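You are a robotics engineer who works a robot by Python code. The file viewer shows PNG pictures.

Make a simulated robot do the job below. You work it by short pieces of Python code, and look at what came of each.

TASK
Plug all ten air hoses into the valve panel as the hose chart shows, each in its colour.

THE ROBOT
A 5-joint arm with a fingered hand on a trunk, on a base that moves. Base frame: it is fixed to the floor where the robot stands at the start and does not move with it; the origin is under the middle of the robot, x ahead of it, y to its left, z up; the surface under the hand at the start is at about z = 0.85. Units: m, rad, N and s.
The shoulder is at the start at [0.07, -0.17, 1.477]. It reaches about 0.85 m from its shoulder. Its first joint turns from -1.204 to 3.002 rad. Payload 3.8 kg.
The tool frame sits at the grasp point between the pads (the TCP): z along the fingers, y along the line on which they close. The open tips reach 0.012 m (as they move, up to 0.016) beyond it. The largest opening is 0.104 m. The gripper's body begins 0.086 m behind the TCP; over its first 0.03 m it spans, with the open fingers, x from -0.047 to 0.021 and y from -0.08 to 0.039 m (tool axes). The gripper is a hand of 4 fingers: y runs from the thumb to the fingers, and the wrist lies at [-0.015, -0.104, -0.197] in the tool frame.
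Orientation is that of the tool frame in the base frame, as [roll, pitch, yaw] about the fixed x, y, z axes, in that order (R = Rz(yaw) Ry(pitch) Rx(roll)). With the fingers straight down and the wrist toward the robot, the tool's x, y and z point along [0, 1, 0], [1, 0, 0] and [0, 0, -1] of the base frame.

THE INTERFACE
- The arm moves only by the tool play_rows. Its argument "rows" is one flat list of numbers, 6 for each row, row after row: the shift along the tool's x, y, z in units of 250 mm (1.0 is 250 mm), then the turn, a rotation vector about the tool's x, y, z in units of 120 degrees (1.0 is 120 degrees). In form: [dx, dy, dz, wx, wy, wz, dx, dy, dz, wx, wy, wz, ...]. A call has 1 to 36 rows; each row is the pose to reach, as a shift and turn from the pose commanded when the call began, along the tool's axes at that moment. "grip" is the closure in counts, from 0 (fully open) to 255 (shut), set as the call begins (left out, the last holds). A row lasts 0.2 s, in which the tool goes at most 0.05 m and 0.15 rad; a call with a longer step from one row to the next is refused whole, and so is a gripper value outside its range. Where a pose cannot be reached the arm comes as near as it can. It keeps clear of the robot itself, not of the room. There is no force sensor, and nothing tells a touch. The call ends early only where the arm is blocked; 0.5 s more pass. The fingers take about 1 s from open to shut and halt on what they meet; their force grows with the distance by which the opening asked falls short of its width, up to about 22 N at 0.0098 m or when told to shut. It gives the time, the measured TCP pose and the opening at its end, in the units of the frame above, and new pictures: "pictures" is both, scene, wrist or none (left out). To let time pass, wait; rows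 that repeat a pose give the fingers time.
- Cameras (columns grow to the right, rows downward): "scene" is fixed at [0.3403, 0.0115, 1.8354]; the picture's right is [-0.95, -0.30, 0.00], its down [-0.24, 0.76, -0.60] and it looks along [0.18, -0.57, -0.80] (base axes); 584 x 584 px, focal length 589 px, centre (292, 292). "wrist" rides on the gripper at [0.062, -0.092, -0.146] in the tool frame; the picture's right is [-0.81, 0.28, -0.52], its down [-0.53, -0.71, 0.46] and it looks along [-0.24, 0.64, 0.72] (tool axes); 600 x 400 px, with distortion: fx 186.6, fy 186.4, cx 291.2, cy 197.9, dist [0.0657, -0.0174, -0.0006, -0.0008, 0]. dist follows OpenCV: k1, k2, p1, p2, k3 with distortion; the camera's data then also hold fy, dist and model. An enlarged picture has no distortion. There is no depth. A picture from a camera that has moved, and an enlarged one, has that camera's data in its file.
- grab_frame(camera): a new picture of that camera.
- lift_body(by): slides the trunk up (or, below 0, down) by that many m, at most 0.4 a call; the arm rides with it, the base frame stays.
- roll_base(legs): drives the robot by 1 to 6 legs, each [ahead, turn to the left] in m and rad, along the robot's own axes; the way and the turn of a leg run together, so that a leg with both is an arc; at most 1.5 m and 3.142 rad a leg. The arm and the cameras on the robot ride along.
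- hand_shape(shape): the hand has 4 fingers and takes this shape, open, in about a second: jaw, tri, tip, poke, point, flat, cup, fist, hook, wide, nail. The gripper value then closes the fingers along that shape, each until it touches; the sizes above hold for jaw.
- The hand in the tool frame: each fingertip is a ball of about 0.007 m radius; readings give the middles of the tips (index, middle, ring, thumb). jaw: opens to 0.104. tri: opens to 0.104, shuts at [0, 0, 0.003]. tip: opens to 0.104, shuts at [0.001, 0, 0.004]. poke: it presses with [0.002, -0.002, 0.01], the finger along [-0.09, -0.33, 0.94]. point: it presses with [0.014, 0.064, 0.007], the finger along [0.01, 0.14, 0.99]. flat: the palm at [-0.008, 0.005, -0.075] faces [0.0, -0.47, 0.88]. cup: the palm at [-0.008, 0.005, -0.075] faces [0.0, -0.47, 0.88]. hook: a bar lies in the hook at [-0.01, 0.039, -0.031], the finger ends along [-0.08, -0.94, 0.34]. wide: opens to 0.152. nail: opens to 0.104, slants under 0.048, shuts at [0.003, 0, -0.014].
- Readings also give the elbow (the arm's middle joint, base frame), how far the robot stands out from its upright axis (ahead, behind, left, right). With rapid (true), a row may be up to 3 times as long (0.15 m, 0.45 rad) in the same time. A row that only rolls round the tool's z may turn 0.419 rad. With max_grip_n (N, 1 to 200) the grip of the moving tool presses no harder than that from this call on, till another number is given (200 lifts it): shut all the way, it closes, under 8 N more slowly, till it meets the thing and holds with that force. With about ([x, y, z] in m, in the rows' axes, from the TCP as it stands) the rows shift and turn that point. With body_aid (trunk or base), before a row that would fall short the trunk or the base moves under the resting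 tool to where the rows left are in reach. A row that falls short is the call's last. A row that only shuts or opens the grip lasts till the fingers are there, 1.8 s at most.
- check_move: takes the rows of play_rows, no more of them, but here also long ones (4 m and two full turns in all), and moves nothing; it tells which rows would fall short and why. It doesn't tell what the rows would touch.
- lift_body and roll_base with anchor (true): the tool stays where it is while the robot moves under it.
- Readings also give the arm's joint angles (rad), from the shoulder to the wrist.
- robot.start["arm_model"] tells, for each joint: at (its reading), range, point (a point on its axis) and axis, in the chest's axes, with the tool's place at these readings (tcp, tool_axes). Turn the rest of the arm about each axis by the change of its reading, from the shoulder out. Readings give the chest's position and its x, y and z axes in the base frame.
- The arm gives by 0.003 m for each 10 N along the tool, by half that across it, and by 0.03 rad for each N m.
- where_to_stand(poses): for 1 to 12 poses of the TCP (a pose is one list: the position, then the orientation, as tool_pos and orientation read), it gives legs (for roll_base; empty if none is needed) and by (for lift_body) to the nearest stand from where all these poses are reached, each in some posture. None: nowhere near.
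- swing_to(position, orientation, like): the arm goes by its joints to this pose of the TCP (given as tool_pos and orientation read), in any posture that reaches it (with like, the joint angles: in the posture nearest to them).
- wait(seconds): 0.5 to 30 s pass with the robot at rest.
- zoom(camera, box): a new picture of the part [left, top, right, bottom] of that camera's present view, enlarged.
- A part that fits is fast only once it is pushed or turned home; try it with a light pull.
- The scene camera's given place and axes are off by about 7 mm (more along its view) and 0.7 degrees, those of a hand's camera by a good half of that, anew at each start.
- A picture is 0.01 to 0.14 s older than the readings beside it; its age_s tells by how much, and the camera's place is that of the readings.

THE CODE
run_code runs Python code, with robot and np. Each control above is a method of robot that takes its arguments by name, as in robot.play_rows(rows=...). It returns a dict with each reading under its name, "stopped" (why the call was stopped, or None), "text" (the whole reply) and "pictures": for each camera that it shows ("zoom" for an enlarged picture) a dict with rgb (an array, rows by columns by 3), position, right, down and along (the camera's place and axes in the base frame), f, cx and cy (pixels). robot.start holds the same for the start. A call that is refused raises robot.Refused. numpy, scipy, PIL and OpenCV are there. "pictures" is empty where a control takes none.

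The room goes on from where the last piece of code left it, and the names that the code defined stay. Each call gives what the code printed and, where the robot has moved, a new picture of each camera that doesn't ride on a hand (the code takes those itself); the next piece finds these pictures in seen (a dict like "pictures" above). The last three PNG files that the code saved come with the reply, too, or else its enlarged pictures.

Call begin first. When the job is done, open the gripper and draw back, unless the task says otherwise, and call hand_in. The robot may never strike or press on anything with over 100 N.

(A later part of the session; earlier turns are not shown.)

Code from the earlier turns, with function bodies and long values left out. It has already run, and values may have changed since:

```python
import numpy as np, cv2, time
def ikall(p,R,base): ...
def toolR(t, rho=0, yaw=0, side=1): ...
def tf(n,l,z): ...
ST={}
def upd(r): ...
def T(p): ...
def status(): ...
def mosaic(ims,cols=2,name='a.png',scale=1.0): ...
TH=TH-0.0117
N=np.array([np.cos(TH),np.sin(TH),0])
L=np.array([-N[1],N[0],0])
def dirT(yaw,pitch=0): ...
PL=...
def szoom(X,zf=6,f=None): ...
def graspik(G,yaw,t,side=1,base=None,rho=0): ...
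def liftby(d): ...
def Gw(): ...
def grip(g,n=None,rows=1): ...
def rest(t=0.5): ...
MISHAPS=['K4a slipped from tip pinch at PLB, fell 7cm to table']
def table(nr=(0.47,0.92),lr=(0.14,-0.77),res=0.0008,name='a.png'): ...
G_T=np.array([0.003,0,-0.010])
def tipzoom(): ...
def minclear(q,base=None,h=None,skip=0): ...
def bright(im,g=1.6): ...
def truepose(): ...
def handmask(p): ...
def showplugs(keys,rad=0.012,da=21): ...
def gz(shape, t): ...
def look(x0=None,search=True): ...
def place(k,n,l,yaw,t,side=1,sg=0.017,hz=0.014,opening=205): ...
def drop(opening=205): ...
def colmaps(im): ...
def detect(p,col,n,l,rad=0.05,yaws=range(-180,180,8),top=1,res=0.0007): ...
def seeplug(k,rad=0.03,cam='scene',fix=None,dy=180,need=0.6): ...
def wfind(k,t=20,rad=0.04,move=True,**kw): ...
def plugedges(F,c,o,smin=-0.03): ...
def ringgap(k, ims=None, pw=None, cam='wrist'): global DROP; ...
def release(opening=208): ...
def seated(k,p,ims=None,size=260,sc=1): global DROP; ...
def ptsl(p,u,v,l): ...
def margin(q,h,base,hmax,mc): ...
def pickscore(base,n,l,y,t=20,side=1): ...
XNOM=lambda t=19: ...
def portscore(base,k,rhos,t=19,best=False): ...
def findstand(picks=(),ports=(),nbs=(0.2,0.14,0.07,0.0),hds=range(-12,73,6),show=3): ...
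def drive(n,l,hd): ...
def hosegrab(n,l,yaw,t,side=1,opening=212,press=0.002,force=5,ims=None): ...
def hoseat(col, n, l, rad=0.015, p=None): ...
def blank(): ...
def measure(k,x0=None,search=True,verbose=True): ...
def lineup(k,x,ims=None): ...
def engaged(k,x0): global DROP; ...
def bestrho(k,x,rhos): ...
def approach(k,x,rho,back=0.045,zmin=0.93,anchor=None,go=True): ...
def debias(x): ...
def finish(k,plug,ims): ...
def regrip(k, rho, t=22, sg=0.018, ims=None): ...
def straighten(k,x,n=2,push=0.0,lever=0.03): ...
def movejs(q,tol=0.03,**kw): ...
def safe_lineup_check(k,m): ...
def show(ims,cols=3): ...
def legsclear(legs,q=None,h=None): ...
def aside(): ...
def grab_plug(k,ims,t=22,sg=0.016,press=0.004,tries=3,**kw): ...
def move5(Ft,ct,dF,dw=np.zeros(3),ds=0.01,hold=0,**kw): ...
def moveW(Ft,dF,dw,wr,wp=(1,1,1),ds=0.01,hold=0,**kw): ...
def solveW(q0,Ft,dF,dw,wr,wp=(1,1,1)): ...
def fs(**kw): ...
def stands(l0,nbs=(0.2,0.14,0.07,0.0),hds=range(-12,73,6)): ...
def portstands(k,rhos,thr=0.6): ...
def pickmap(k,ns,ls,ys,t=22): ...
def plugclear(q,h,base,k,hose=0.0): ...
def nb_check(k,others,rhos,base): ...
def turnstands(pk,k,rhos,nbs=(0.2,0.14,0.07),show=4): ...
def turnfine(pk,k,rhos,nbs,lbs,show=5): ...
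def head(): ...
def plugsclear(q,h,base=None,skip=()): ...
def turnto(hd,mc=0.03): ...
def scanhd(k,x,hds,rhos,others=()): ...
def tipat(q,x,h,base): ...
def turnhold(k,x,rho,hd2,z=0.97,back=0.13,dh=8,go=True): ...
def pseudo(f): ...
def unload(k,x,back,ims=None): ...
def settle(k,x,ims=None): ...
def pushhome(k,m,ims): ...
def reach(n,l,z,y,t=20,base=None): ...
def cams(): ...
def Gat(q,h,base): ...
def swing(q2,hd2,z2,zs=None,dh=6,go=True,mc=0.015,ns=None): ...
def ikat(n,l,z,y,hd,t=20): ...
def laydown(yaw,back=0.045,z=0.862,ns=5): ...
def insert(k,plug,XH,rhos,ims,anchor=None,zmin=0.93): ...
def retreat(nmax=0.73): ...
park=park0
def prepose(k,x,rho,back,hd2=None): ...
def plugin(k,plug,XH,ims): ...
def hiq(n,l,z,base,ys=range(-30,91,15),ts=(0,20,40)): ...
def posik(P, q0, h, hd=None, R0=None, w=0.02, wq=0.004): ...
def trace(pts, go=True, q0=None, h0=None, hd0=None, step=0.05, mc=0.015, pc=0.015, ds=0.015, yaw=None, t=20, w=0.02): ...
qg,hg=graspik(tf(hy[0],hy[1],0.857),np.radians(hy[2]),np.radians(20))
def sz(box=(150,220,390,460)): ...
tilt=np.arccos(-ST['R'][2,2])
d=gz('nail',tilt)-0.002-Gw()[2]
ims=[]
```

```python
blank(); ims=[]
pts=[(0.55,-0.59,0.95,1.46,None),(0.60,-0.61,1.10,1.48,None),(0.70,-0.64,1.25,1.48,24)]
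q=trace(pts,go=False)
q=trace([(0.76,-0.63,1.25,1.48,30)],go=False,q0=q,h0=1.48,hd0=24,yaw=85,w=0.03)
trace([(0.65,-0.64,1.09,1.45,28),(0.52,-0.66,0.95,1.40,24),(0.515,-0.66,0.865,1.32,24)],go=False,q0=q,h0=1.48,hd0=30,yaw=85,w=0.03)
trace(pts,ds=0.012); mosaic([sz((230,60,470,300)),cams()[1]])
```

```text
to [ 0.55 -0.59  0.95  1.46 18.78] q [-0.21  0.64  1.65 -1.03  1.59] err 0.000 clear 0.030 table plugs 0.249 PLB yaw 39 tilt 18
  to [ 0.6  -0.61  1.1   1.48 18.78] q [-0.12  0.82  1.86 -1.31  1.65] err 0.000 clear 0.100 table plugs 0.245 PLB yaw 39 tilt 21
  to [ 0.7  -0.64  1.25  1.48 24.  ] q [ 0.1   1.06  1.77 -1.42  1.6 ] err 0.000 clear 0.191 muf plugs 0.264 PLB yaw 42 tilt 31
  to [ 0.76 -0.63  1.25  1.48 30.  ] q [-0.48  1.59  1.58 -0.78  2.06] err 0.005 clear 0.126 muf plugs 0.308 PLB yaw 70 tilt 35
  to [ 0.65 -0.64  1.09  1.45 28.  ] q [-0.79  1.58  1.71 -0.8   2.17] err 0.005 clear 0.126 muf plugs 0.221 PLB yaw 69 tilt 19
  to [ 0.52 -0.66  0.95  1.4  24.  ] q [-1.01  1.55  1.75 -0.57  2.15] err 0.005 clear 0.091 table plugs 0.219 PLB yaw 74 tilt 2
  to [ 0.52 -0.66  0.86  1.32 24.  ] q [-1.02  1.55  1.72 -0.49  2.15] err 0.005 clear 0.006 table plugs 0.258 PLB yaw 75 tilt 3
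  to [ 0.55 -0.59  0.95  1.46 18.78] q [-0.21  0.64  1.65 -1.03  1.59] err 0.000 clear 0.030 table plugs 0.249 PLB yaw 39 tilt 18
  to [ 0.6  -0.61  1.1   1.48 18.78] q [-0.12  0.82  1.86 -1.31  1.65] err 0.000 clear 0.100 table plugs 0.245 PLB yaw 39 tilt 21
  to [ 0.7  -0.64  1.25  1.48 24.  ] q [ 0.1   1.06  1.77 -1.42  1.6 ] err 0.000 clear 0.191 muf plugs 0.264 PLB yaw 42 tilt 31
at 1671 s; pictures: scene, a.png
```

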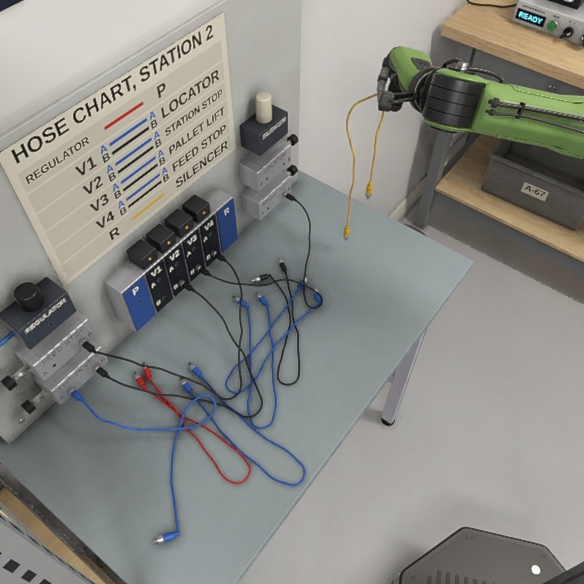

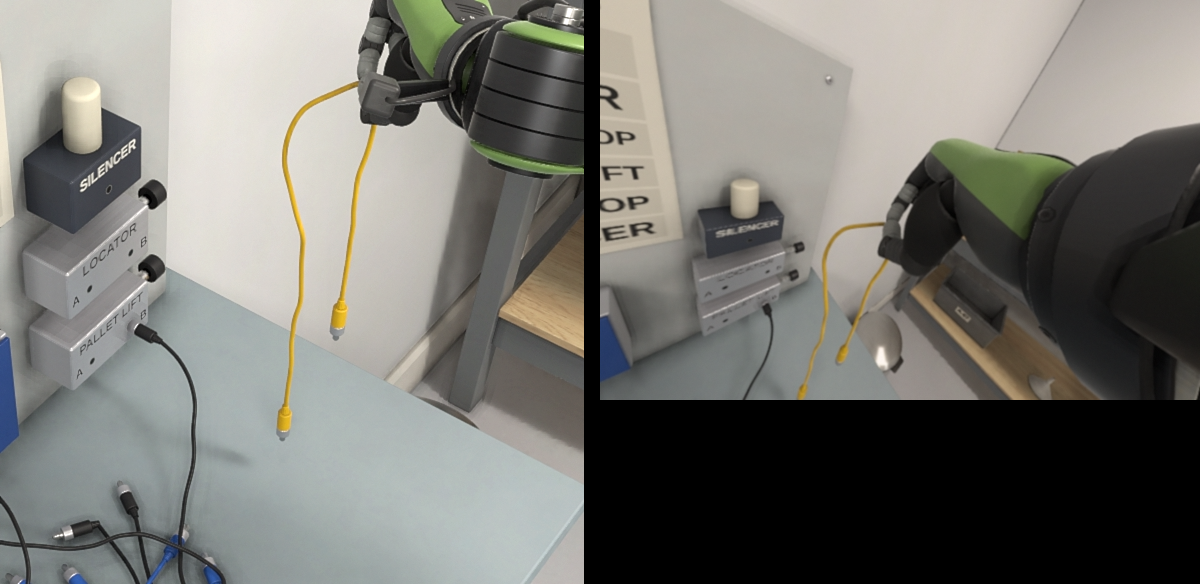

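```python
blank()
def rayof(p,u,v):
    if 'dist' in p and p['dist'] is not None and np.any(p['dist']):
        import cv2
        K=np.array([[p['f'],0,p['cx']],[0,p.get('fy',p['f']),p['cy']],[0,0,1.]]); a,b_=cv2.undistortPoints(np.array([[[u,v]]],float),K,np.array(p['dist'],float))[0,0]
    else: a,b_=(u-p['cx'])/p['f'],(v-p['cy'])/p['f']
    d=a*np.array(p['right'])+b_*np.array(p['down'])+np.array(p['along']); return np.array(p['position']),d/np.linalg.norm(d)
def tri(*rs):
    A=sum(np.eye(3)-np.outer(d,d) for o,d in rs); b_=sum((np.eye(3)-np.outer(d,d))@o for o,d in rs); X=np.linalg.solve(A,b_)
    return T(X).round(3),round(max(np.linalg.norm(np.cross(X-o,d)) for o,d in rs),3)
ps=robot.grab_frame(camera='scene')['pictures']['scene']; pw=robot.grab_frame(camera='wrist')['pictures']['wrist']
print(T(Gw()),tri(rayof(ps,346.5,233),rayof(pw,203,392)),tri(rayof(ps,369,190),rayof(pw,242,353)))
```

```text
[ 0.7026 -0.6397  1.2483] (array([ 0.738, -0.62 ,  0.902]), np.float64(0.008)) (array([ 0.711, -0.643,  1.027]), np.float64(0.007))
at 1671 s; pictures: a.png
```

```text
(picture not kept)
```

```python
blank(); ims=[]
BX=(270,130,490,350)
trace([(0.745,-0.645,1.225,1.48,24),(0.70,-0.64,1.16,1.48,23)],ds=0.01,step=0.03); ims.append(sz(BX))
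trace([(0.655,-0.635,1.08,1.45,22)],ds=0.01,step=0.03); ims.append(sz(BX)); mosaic(ims)
```

```text
to [ 0.74 -0.64  1.23  1.48 24.  ] q [ 0.25  0.95  1.54 -1.23  1.45] err 0.000 clear 0.146 muf plugs 0.296 PLB yaw 43 tilt 30
  to [ 0.7  -0.64  1.16  1.48 23.  ] q [ 0.06  0.93  1.62 -1.2   1.58] err 0.000 clear 0.146 muf plugs 0.257 PLB yaw 43 tilt 27
  to [ 0.66 -0.64  1.08  1.45 22.  ] q [-0.07  0.9   1.68 -1.18  1.66] err 0.000 clear 0.172 sil plugs 0.222 PLB yaw 42 tilt 24
at 1695 s; pictures: scene, a.png
```

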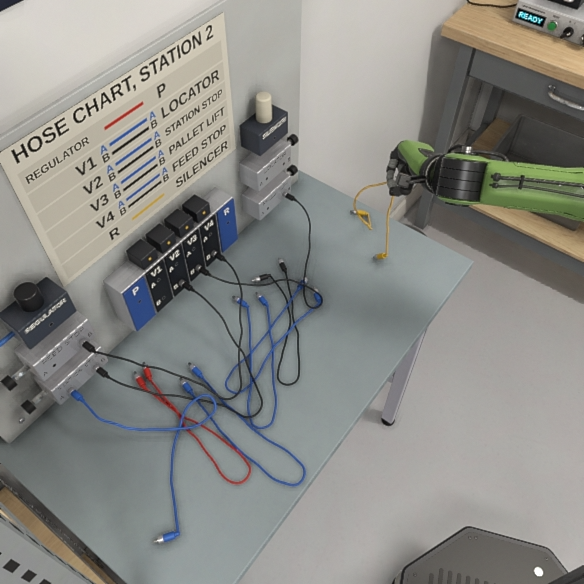

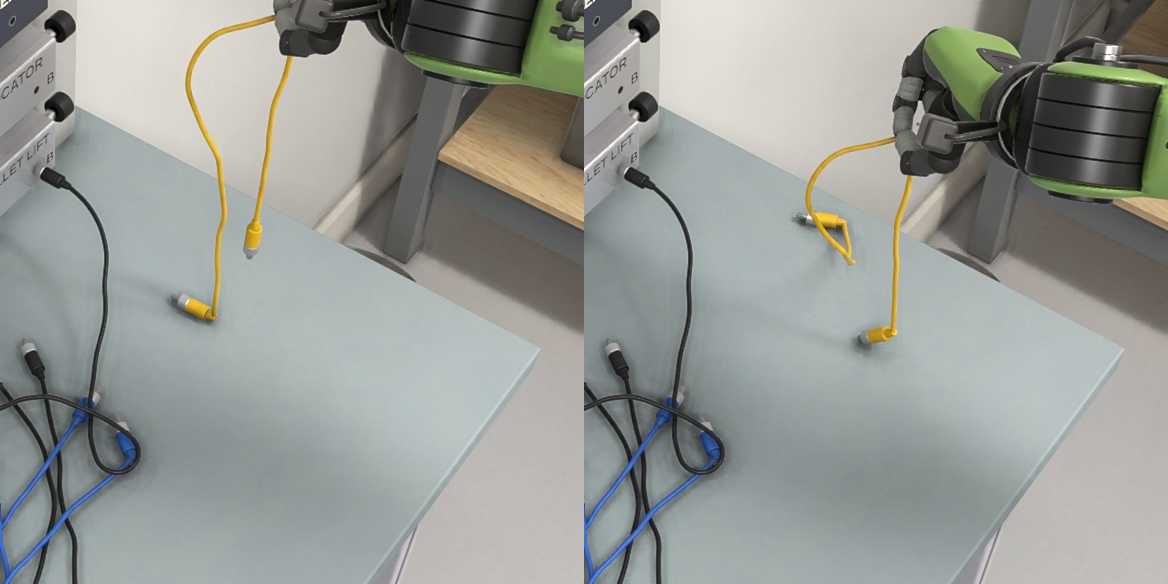

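```python
blank(); ims=[]
BX=(280,150,490,360)
trace([(0.585,-0.575,1.01,1.43,22)],ds=0.01,step=0.025); ims.append(sz(BX))
trace([(0.53,-0.52,0.93,1.39,22)],ds=0.01,step=0.025); ims.append(sz(BX)); mosaic(ims)
```

```text
to [ 0.58 -0.57  1.01  1.43 22.  ] q [-0.22  0.8   1.86 -1.25  1.69] err 0.000 clear 0.153 table plugs 0.220 PLB yaw 42 tilt 19
  to [ 0.53 -0.52  0.93  1.39 22.  ] q [-0.29  0.66  1.95 -1.26  1.65] err 0.000 clear 0.075 table plugs 0.230 PLB yaw 42 tilt 17
at 1715 s; pictures: scene, a.png
```

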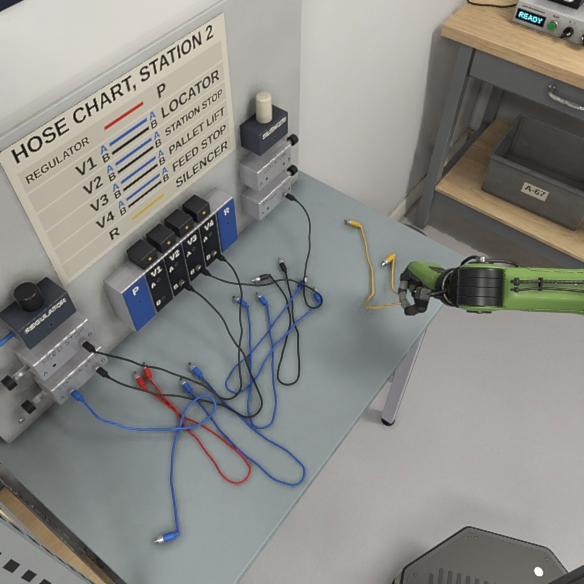

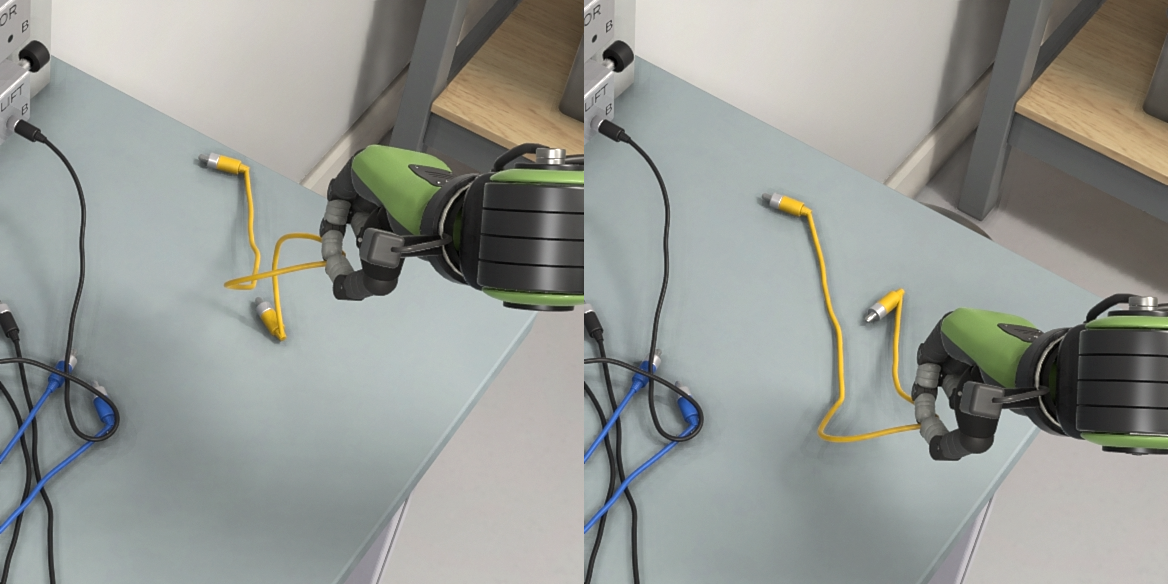

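```python
blank(); ims=[]
trace([(0.52,-0.50,0.88,1.35,22)],ds=0.01,step=0.025); liftby(0.862-Gw()[2]); rest()
grip(205,200); rest(); liftby(0.05); rest(); ims.append(sz(BX)); park(); turnto(5); table(name='b.png'); mosaic(ims)
```

```text
to [ 0.52 -0.5   0.88  1.35 22.  ] q [-0.28  0.6   1.95 -1.27  1.61] err 0.000 clear 0.024 table plugs 0.270 PLB yaw 42 tilt 18
tcp(T) [ 0.2611 -0.8582  1.0042] q [-1.005  1.306  1.901 -1.246  2.208] h 1.470 base(T) [ 0.0038 -0.2988] hd 4.9 w 0.0208
at 1732 s; pictures: scene, b.png, a.png
```

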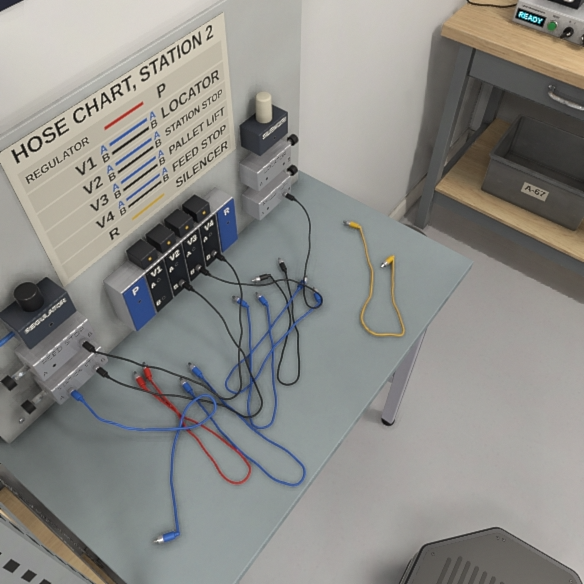

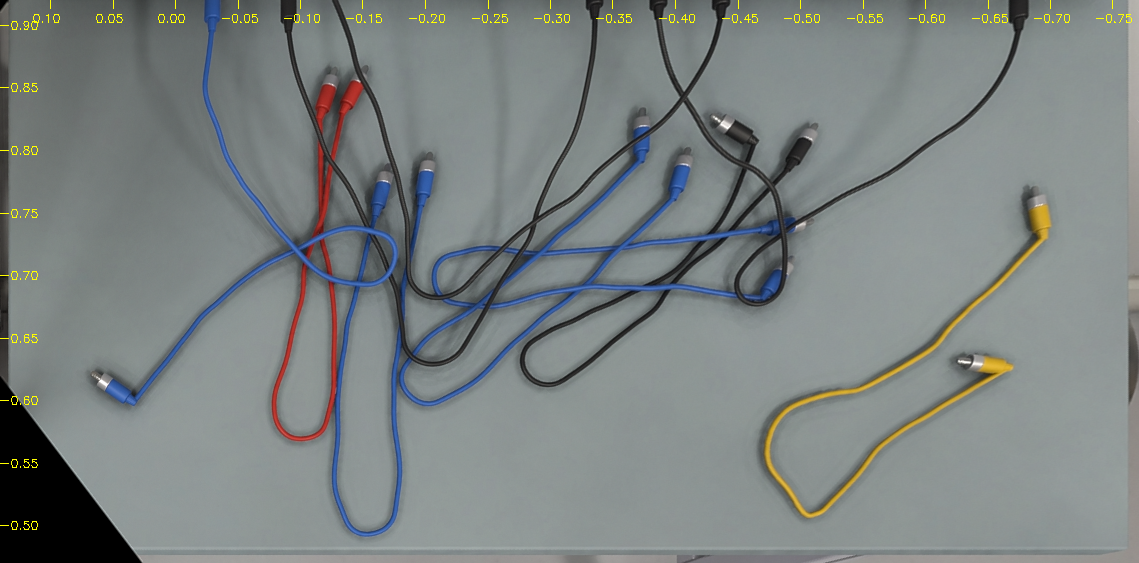

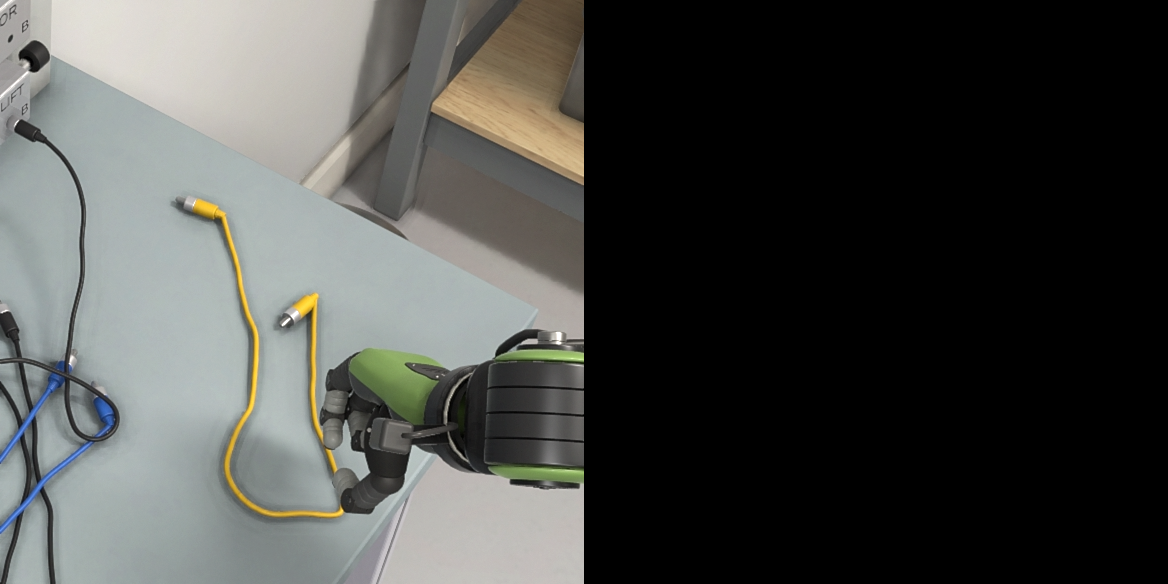

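```python
blank()
MISHAPS.append('slack of a blue hose slid over the front edge and a yellow plug over the right edge while I held the hose; both hung a few cm and were drawn back, nothing reached the floor')
PL['Y1a']=(0.745,-0.685,12); PL['Y1b']=(0.628,-0.648,78)
hb=hoseat('B',0.599,-0.215); print(hb)
b=ST['base']
for y in (90,100,110): print(y,[(hd,round(float(pickscore((b[0],b[1],TH+np.radians(hd)),hb[0],hb[1],y,20)),2)) for hd in range(24,80,6)])
mosaic([bright(szoom(tf(0.63,-0.23,0.855),6)['rgb'],1.2),bright(szoom(tf(0.70,-0.33,0.855),6)['rgb'],1.2)])
```

```text
(np.float64(0.6009073383627788), np.float64(-0.21413375181350988), -65.57406734513839)
90 [(24, -1.0), (30, -1.0), (36, -1.0), (42, -1.0), (48, -1.0), (54, 0.34), (60, -0.73), (66, -1.0), (72, -1.0), (78, -1.0)]
100 [(24, -1.0), (30, -1.0), (36, -1.0), (42, 0.28), (48, 0.71), (54, 0.78), (60, 1.0), (66, 1.0), (72, -1.0), (78, -1.0)]
110 [(24, -1.0), (30, -1.0), (36, -0.4), (42, 0.55), (48, 0.96), (54, 0.91), (60, 1.0), (66, 1.0), (72, 0.13), (78, -1.0)]
at 1732 s; pictures: a.png
```

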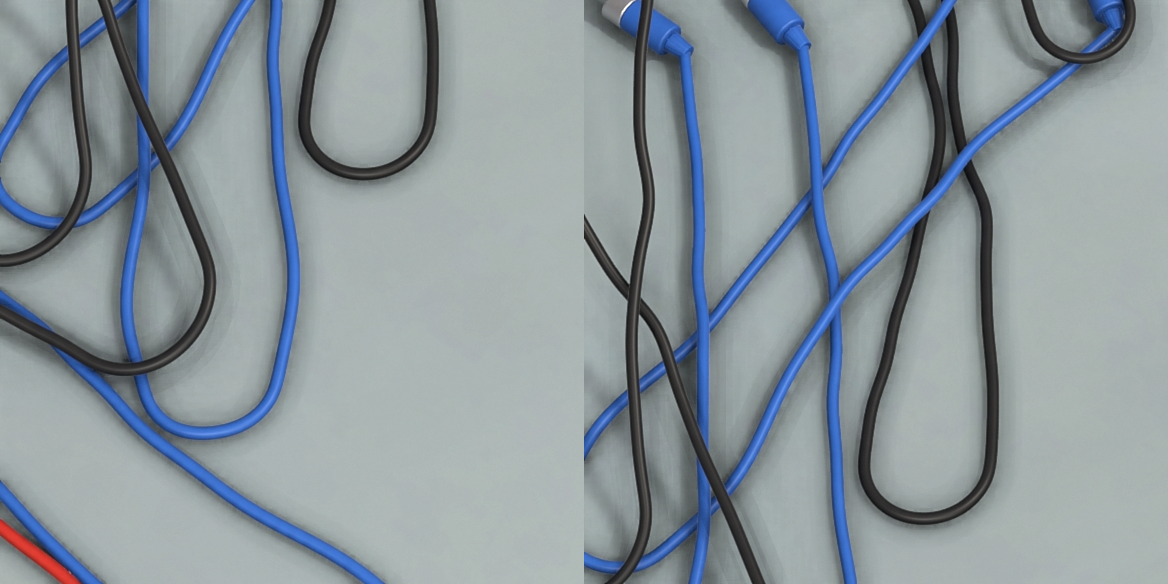

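```python
blank(); ims=[]
hb=hoseat('B',0.607,-0.228); print(hb)
turnto(57)
y=110; print(pickscore(ST['base'],hb[0],hb[1],y,20))
qg,hg=graspik(tf(hb[0],hb[1],0.857),np.radians(y),np.radians(20)); print(qg,hg)
PTS=[(0.57,-0.19,0.90,hg+0.04,None),(0.50,-0.15,0.99,hg+0.1,None),(0.47,-0.2,1.05,hg+0.14,52),(0.50,-0.42,1.05,hg+0.14,36),(0.52,-0.57,0.88,hg,26)]
trace(PTS,go=False,q0=qg,h0=hg+0.02)
```

```text
(np.float64(0.6077697335405138), np.float64(-0.22757337017340698), -61.00230284301796)
tcp(T) [ 0.6005 -0.4442  1.0027] q [-1.004  1.302  1.901 -1.246  2.206] h 1.470 base(T) [ 0.0033 -0.2994] hd 56.5 w 0.0208
-1
Traceback (most recent call last):
  File "code179", line 5, in <module>
    qg,hg=graspik(tf(hb[0],hb[1],0.857),np.radians(y),np.radians(20)); print(qg,hg)
          ~~~~~~~^^^^^^^^^^^^^^^^^^^^^^^^^^^^^^^^^^^^^^^^^^^^^^^^^^^^
ValueError: min() iterable argument is empty
at 1735 s; pictures: scene, a.png
```

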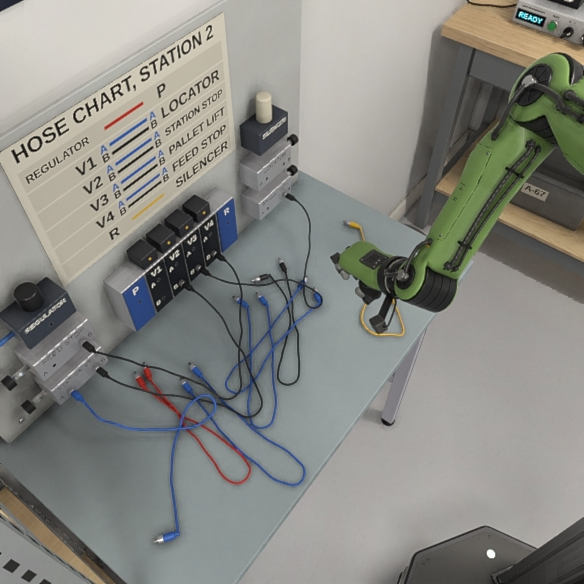

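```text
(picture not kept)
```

```python
blank()
for t in (12,20,28): print(t,[(y,round(float(pickscore(ST['base'],hb[0],hb[1],y,t)),2)) for y in range(95,131,5)])
for y in (100,105,115,120):
    R=toolR(np.radians(20),0,np.radians(y)); print(y,[(q.round(2).tolist(),round(h,3)) for q,h in ikall(tf(hb[0],hb[1],0.857)-R@G_T,R,ST['base'])])
```

```text
12 [(95, -1.0), (100, 0.29), (105, 0.5), (110, 0.62), (115, -1.0), (120, -1.0), (125, -1.0), (130, -1.0)]
20 [(95, -1.0), (100, -1.0), (105, -1.0), (110, -1.0), (115, 1.0), (120, -1.0), (125, -1.0), (130, -1.0)]
28 [(95, 1.0), (100, 1.0), (105, 1.0), (110, 1.0), (115, 1.0), (120, 1.0), (125, 1.0), (130, -1.0)]
100 []
105 []
115 []
120 [([-0.82, 1.49, 1.73, -0.19, 2.06], np.float64(1.276))]
at 1735 s; pictures: a.png
```

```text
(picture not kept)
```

```python
blank(); ims=[]
y=113
qg,hg=graspik(tf(hb[0],hb[1],gz('nail',np.radians(28))),np.radians(y),np.radians(28)); print(qg,hg)
PTS=[(0.57,-0.19,0.90,hg+0.04,None),(0.50,-0.15,0.99,hg+0.1,None),(0.47,-0.2,1.05,hg+0.14,52),(0.50,-0.42,1.05,hg+0.14,36),(0.52,-0.57,0.88,hg,26)]
trace(PTS,go=False,q0=qg,h0=hg+0.02)
hosegrab(hb[0],hb[1],y,28,opening=212,ims=ims); grip(255,12); rest(); show(ims)
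```

```text
[-0.7778  1.3749  1.706  -0.1557  2.1185] 1.278941080131694
  to [ 0.57 -0.19  0.9   1.32 56.54] q [-0.68  1.21  1.85 -0.31  1.96] err 0.000 clear 0.030 table plugs 0.157 V2B yaw 115 tilt 31
  to [ 0.5  -0.15  0.99  1.38 56.54] q [-0.67  1.14  2.12 -0.55  1.89] err 0.000 clear 0.063 table plugs 0.204 V2B yaw 116 tilt 33
  to [ 0.47 -0.2   1.05  1.42 52.  ] q [-0.77  1.29  2.33 -0.81  2.03] err 0.000 clear 0.153 table plugs 0.278 FDB yaw 108 tilt 27
  to [ 0.5  -0.42  1.05  1.42 36.  ] q [-0.93  1.57  2.38 -1.27  2.29] err 0.002 clear 0.193 table plugs 0.307 V4B yaw 79 tilt 10
  to [ 0.52 -0.57  0.88  1.28 26.  ] q [-0.94  1.57  2.12 -1.1   2.29] err 0.000 clear 0.023 table plugs 0.261 PLB yaw 66 tilt 10
hose width 0.0003
at 1751 s; pictures: scene, a.png
```

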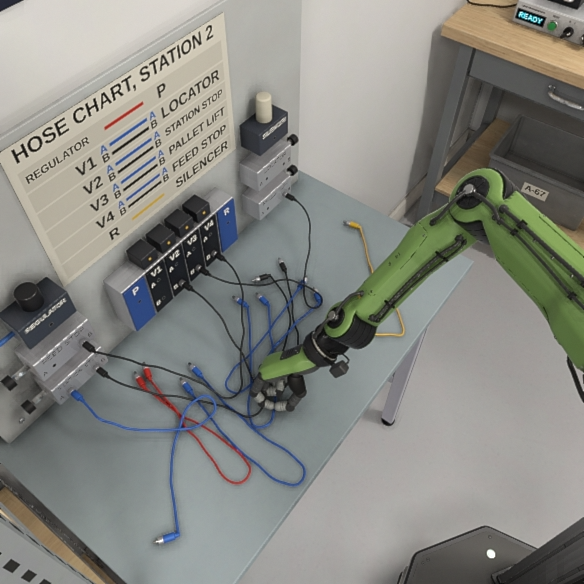

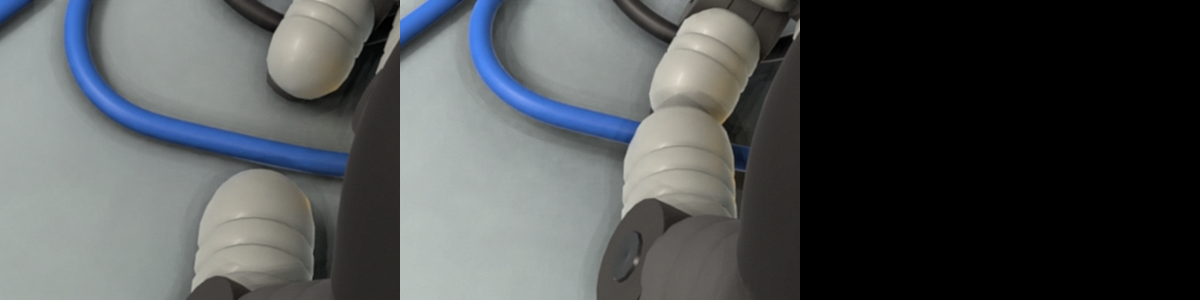

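```python
blank(); ims=[]
BX=(160,250,380,470)
trace([(0.565,-0.19,0.89,hg+0.035,None),(0.51,-0.15,0.95,hg+0.09,None)],ds=0.012); ims.append(sz(BX))
trace([(0.46,-0.13,1.02,hg+0.16,None)],ds=0.012); ims.append(sz(BX)); mosaic(ims)
```

```text
to [ 0.56 -0.19  0.89  1.31 56.49] q [-0.67  1.17  1.85 -0.32  1.91] err 0.000 clear 0.020 table plugs 0.159 V2B yaw 115 tilt 31
  to [ 0.51 -0.15  0.95  1.37 56.49] q [-0.6   0.94  2.01 -0.48  1.69] err 0.000 clear 0.061 table plugs 0.209 V2B yaw 117 tilt 34
  to [ 0.46 -0.13  1.02  1.44 56.49] q [-0.58  0.75  2.12 -0.57  1.5 ] err 0.000 clear 0.115 table plugs 0.269 FDB yaw 118 tilt 35
at 1774 s; pictures: scene, a.png
```

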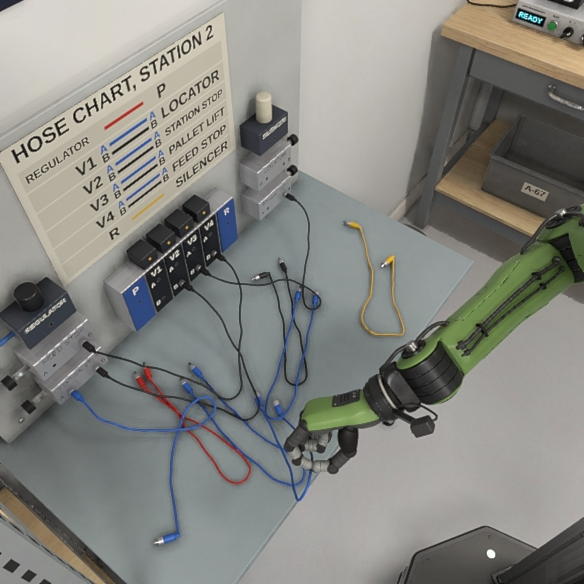

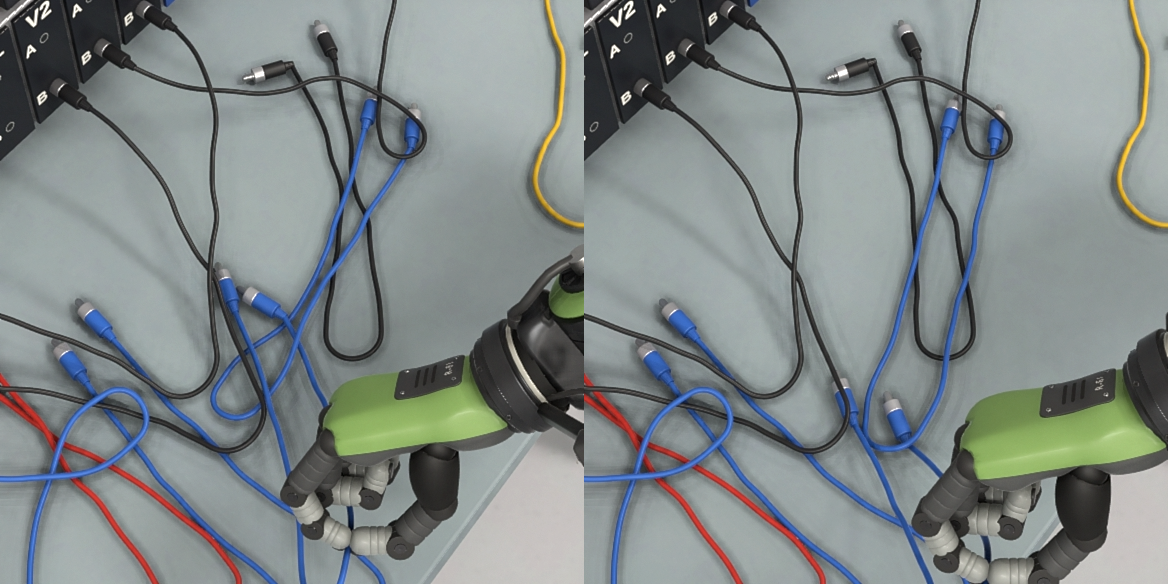

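```python
blank(); ims=[]
BX=(190,280,410,500)
trace([(0.47,-0.13,1.10,1.48,None)],ds=0.012); ims.append(sz(BX))
trace([(0.53,-0.17,1.21,1.48,48)],ds=0.012); ims.append(sz(BX)); mosaic(ims)
```

```text
to [ 0.47 -0.13  1.1   1.48 56.49] q [-0.6   0.94  2.21 -0.67  1.68] err 0.000 clear 0.187 table plugs 0.317 FDB yaw 118 tilt 34
  to [ 0.53 -0.17  1.21  1.48 48.  ] q [-0.54  1.41  2.36 -0.85  2.14] err 0.000 clear 0.238 table plugs 0.319 FDB yaw 110 tilt 36
at 1791 s; pictures: scene, a.png
```

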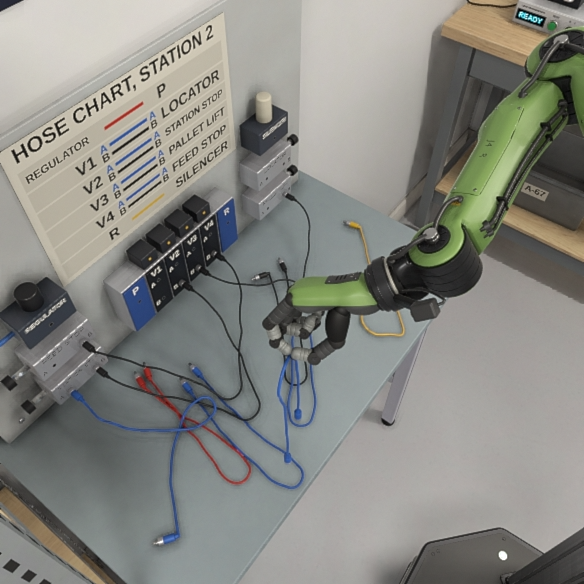

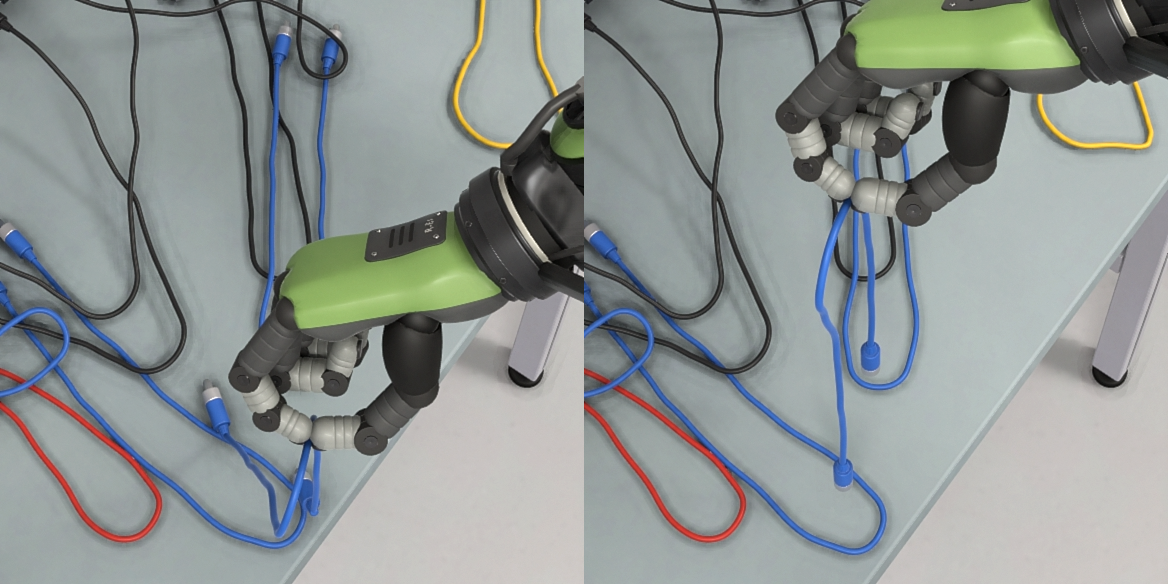

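```python
blank(); ims=[]
BX=(220,200,440,420)
trace([(0.60,-0.27,1.24,1.48,42),(0.70,-0.34,1.23,1.48,38)],ds=0.012); upd(robot.wait(seconds=1.0))
ps=robot.grab_frame(camera='scene')['pictures']['scene']; pw=robot.grab_frame(camera='wrist')['pictures']['wrist']
mosaic([ps['rgb'],pw['rgb']]); print(T(Gw()))
```

```text
to [ 0.6  -0.27  1.24  1.48 42.  ] q [-0.53  1.59  2.35 -1.16  2.29] err 0.000 clear 0.290 panel plugs 0.339 FDB yaw 93 tilt 33
  to [ 0.7  -0.34  1.23  1.48 38.  ] q [-0.64  1.82  1.96 -0.75  2.54] err 0.000 clear 0.190 panel plugs 0.303 V3B yaw 90 tilt 32
[ 0.6994 -0.3414  1.229 ]
at 1810 s; pictures: scene, a.png
```

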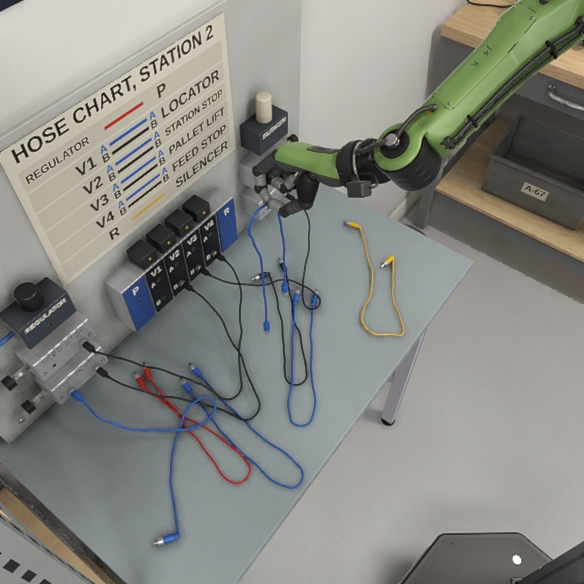

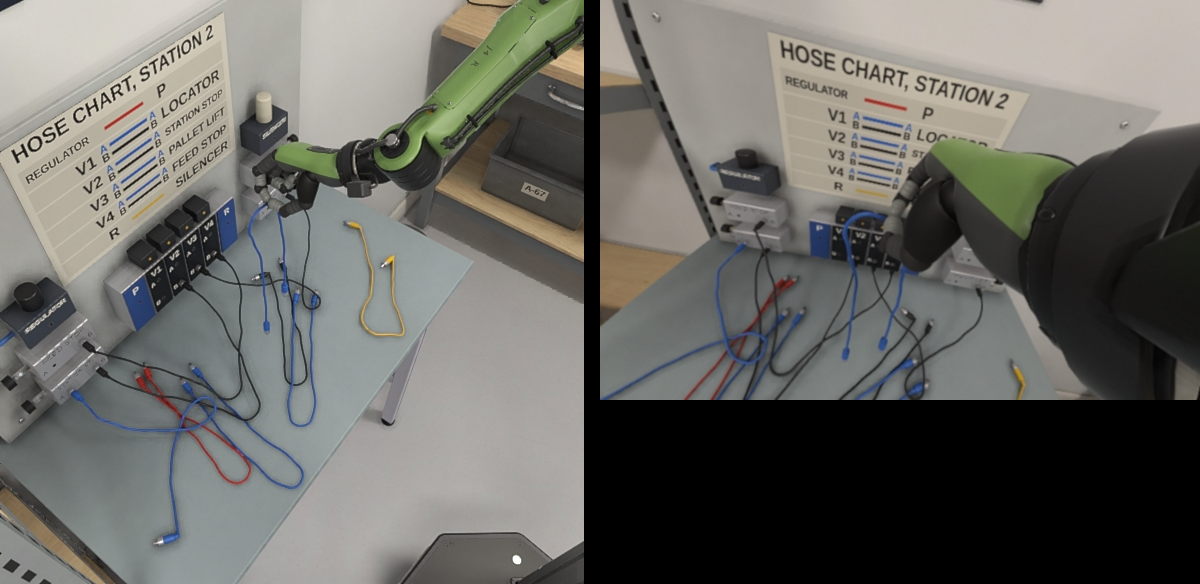

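```python
blank()
print(T(Gw()),tri(rayof(ps,266.5,327),rayof(pw,246,353)),tri(rayof(ps,285,288),rayof(pw,283,343)))
trace([(0.70,-0.335,1.18,1.48,38),(0.66,-0.39,1.12,1.48,36),(0.59,-0.49,1.0,1.42,32),(0.53,-0.58,0.875,1.32,28)],go=False,yaw=50,w=0.01)
```

```text
[ 0.6994 -0.3414  1.229 ] (array([ 0.714, -0.316,  0.924]), np.float64(0.005)) (array([ 0.713, -0.372,  0.985]), np.float64(0.005))
  to [ 0.7  -0.34  1.18  1.48 38.  ] q [-0.88  2.05  1.84 -0.6   2.88] err 0.000 clear 0.184 panel plugs 0.252 V3B yaw 84 tilt 26
  to [ 0.66 -0.39  1.12  1.48 36.  ] q [-1.    2.01  1.83 -0.57  2.88] err 0.000 clear 0.184 panel plugs 0.216 V4B yaw 79 tilt 20
  to [ 0.59 -0.49  1.    1.42 32.  ] q [-1.03  1.75  1.8  -0.41  2.88] err 0.001 clear 0.141 table plugs 0.208 V4B yaw 60 tilt 28
  to [ 0.53 -0.58  0.88  1.32 28.  ] q [-1.03  1.55  1.89 -0.71  2.73] err 0.000 clear 0.019 table plugs 0.220 PLB yaw 50 tilt 21
at 1810 s; pictures: a.png
```

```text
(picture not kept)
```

```python
blank(); ims=[]
BX=(220,230,420,430)
trace([(0.705,-0.345,1.185,1.48,38),(0.665,-0.395,1.13,1.48,36)],ds=0.01,step=0.025); ims.append(sz(BX))
trace([(0.59,-0.49,1.01,1.42,32),(0.53,-0.58,0.89,1.33,28)],ds=0.01,step=0.03); ims.append(sz(BX)); mosaic(ims)
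```

```text
to [ 0.7  -0.34  1.18  1.48 38.  ] q [-0.87  2.04  1.86 -0.68  2.81] err 0.000 clear 0.181 panel plugs 0.258 V3B yaw 86 tilt 25
  to [ 0.66 -0.4   1.13  1.48 36.  ] q [-1.    2.03  1.89 -0.74  2.84] err 0.000 clear 0.181 panel plugs 0.225 V4B yaw 80 tilt 19
  to [ 0.59 -0.49  1.01  1.42 32.  ] q [-1.03  1.8   1.89 -0.65  2.64] err 0.000 clear 0.155 table plugs 0.213 V4B yaw 74 tilt 15
  to [ 0.53 -0.58  0.89  1.33 28.  ] q [-1.    1.54  1.92 -0.78  2.39] err 0.000 clear 0.035 table plugs 0.225 PLB yaw 65 tilt 10
at 1849 s; pictures: scene, a.png
```

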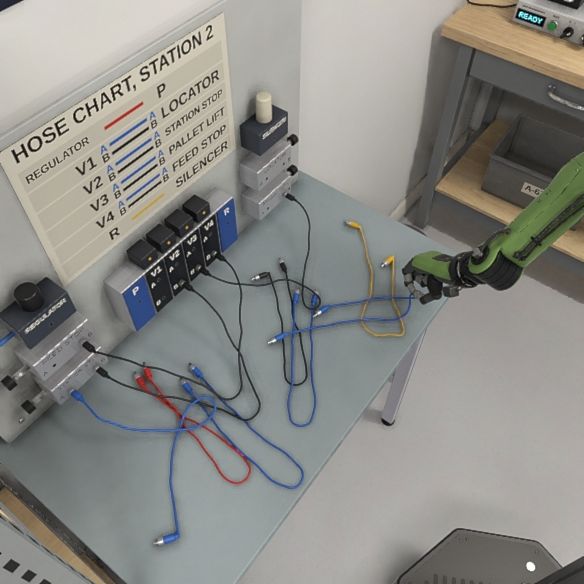

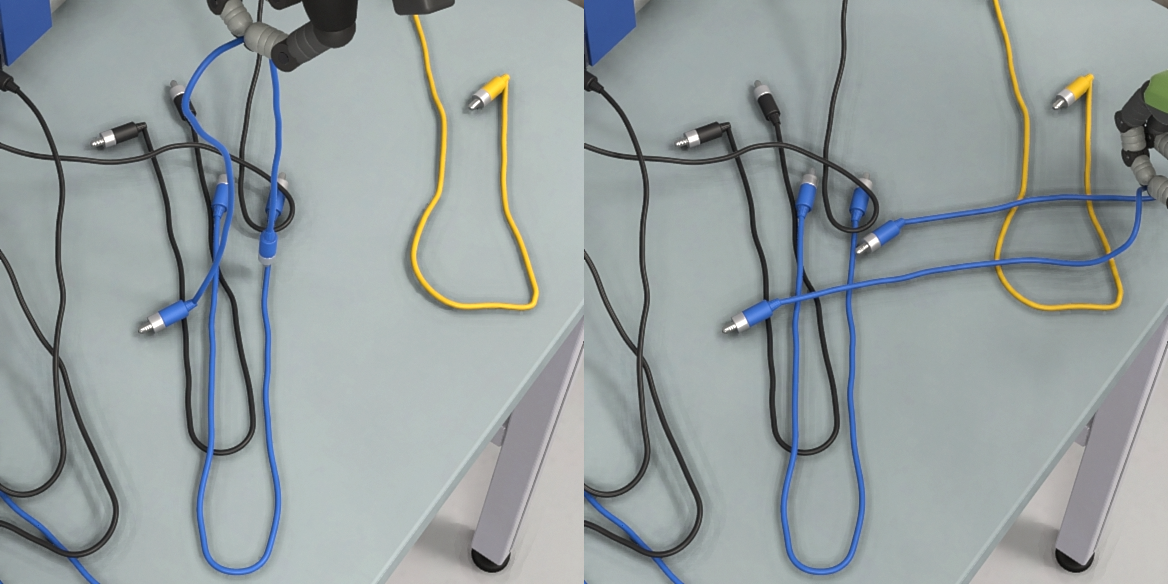

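```python
blank(); ims=[]
moveW(G_T,0.012*dirT(np.radians(55)),np.zeros(3),np.eye(3)*0.02,ds=0.01); liftby(0.866-Gw()[2]); rest()
grip(205,200); rest(); liftby(0.06); rest(); park(); turnto(8); table()
```

```text
tcp(T) [ 0.2914 -0.8429  1.0051] q [-1.005  1.304  1.897 -1.241  2.21 ] h 1.471 base(T) [ 0.003  -0.2994] hd 8.3 w 0.0205
at 1862 s; pictures: scene, a.png
```

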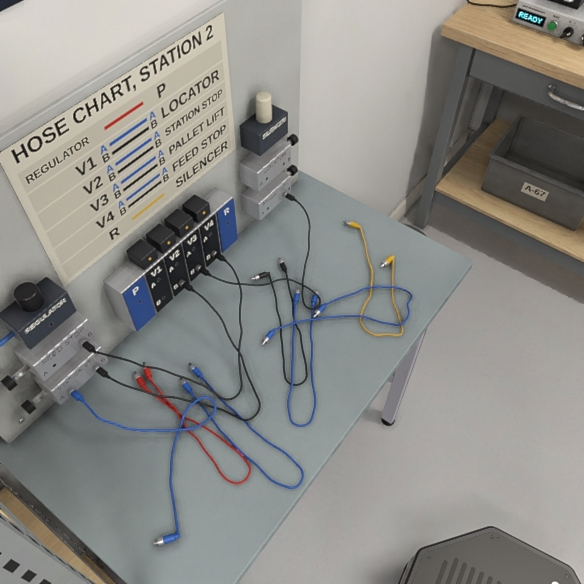

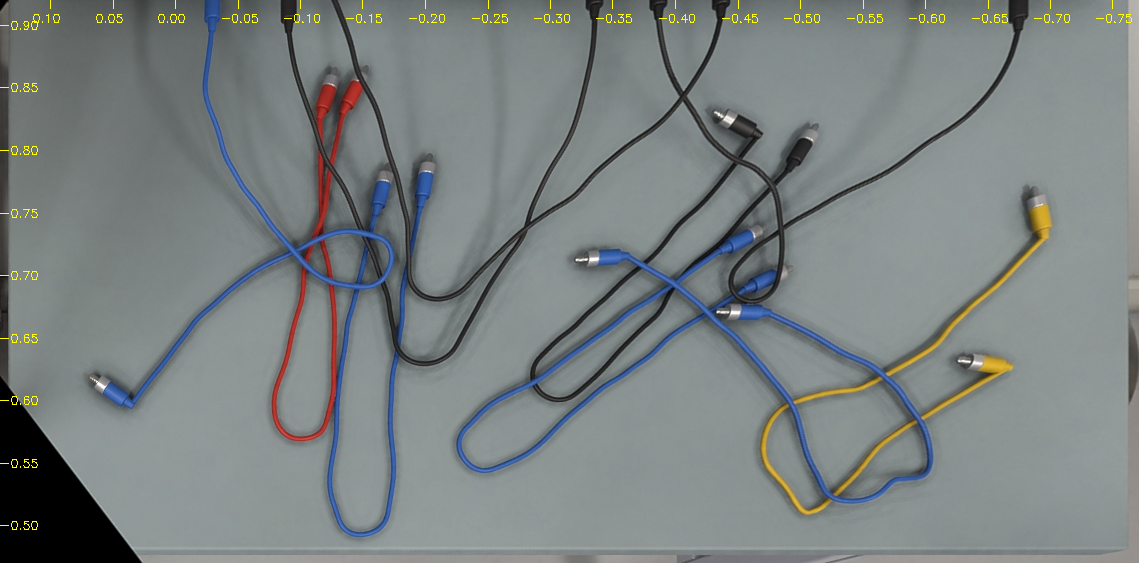

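```python
blank(); ims=[]
PL['B3a']=(0.712,-0.34,95); PL['B3b']=(0.668,-0.452,90)
hb=hoseat('B',0.655,-0.505); print(hb)
b=ST['base']
sc=[(min(float(pickscore((b[0],b[1],TH+np.radians(hd)),hb[0],hb[1],hb[2],20)),float(pickscore((b[0],b[1],TH+np.radians(hd)),0.64,-0.57,55,20))),hd) for hd in range(6,66,6)]; print(sc)
findstand(picks=[(0.665,-0.535,55,22)],ports=[('PLA',(-10,-5,0))],show=6)
findstand(picks=[(0.665,-0.535,55,22),(*hb,20)],ports=[('PLA',(-10,-5,0))],show=6)
```

```text
(np.float64(0.6547085919542094), np.float64(-0.5048459671616967), 62.139908052423436)
[(-1.0, 6), (-1.0, 12), (-1.0, 18), (-1.0, 24), (-1.0, 30), (-1.0, 36), (-1.0, 42), (0.694641742234022, 48), (-1.0, 54), (-1.0, 60)]
current -1.00 of 57 [(0.98, 0.14, -0.15, 24), (0.97, 0.2, -0.11, 18), (1.0, 0.14, -0.11, 24), (1.0, 0.2, -0.07, 18), (0.84, 0.2, -0.15, 18), (0.5, 0.2, -0.03, 12)]
current -1.00 of 55 [(0.98, 0.14, -0.15, 24), (0.97, 0.2, -0.11, 18), (1.0, 0.14, -0.11, 24), (0.99, 0.2, -0.07, 18), (0.84, 0.2, -0.15, 18), (0.5, 0.2, -0.03, 12)]
at 1862 s; pictures: a.png
```

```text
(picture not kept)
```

```python
blank(); ims=[]
drive(0.14,-0.145,24)
print(pickscore(ST['base'],*hb,20))
hosegrab(*hb,20,opening=212,ims=ims); liftby(0.006)
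trace([(0.672,-0.555,0.869,None,None),(0.645,-0.59,0.867,None,None)],mc=0.004,step=0.025,ds=0.012)
ims.append(bright(tipzoom()['rgb'][:300,50:450],1.3))
grip(208,200); rest(); liftby(0.035); rest()
PL['B3b']=(0.675,-0.545,55); wfind('B3b',22,0.05); ims.append(ST['lastim']); show(ims)
```

```text
legs [[0.0, 0.204], [-0.088, 0.0], [0.0, 0.349], [0.287, 0.0], [0.0, -0.279]] 0.06941475298367736
tcp(T) [ 0.5631 -0.5928  1.0042] q [-1.     1.3    1.897 -1.241  2.203] h 1.471 base(T) [ 0.1336 -0.1471] hd 24.1 w 0.0205
1.0
hose width 0.0
  to [ 0.67 -0.56  0.87  1.35 24.15] q [-0.75  1.21  1.42 -0.22  2.09] err 0.000 clear 0.012 table plugs 0.115 PLB yaw 62 tilt 20
  to [ 0.64 -0.59  0.87  1.35 24.15] q [-0.89  1.31  1.36 -0.1   2.22] err 0.000 clear 0.011 table plugs 0.115 PLB yaw 61 tilt 18
B3b wrist (0.6811,-0.5382,-173.0) det 1.93 rms 0.13 used 0.89
at 1892 s; pictures: scene, a.png
```

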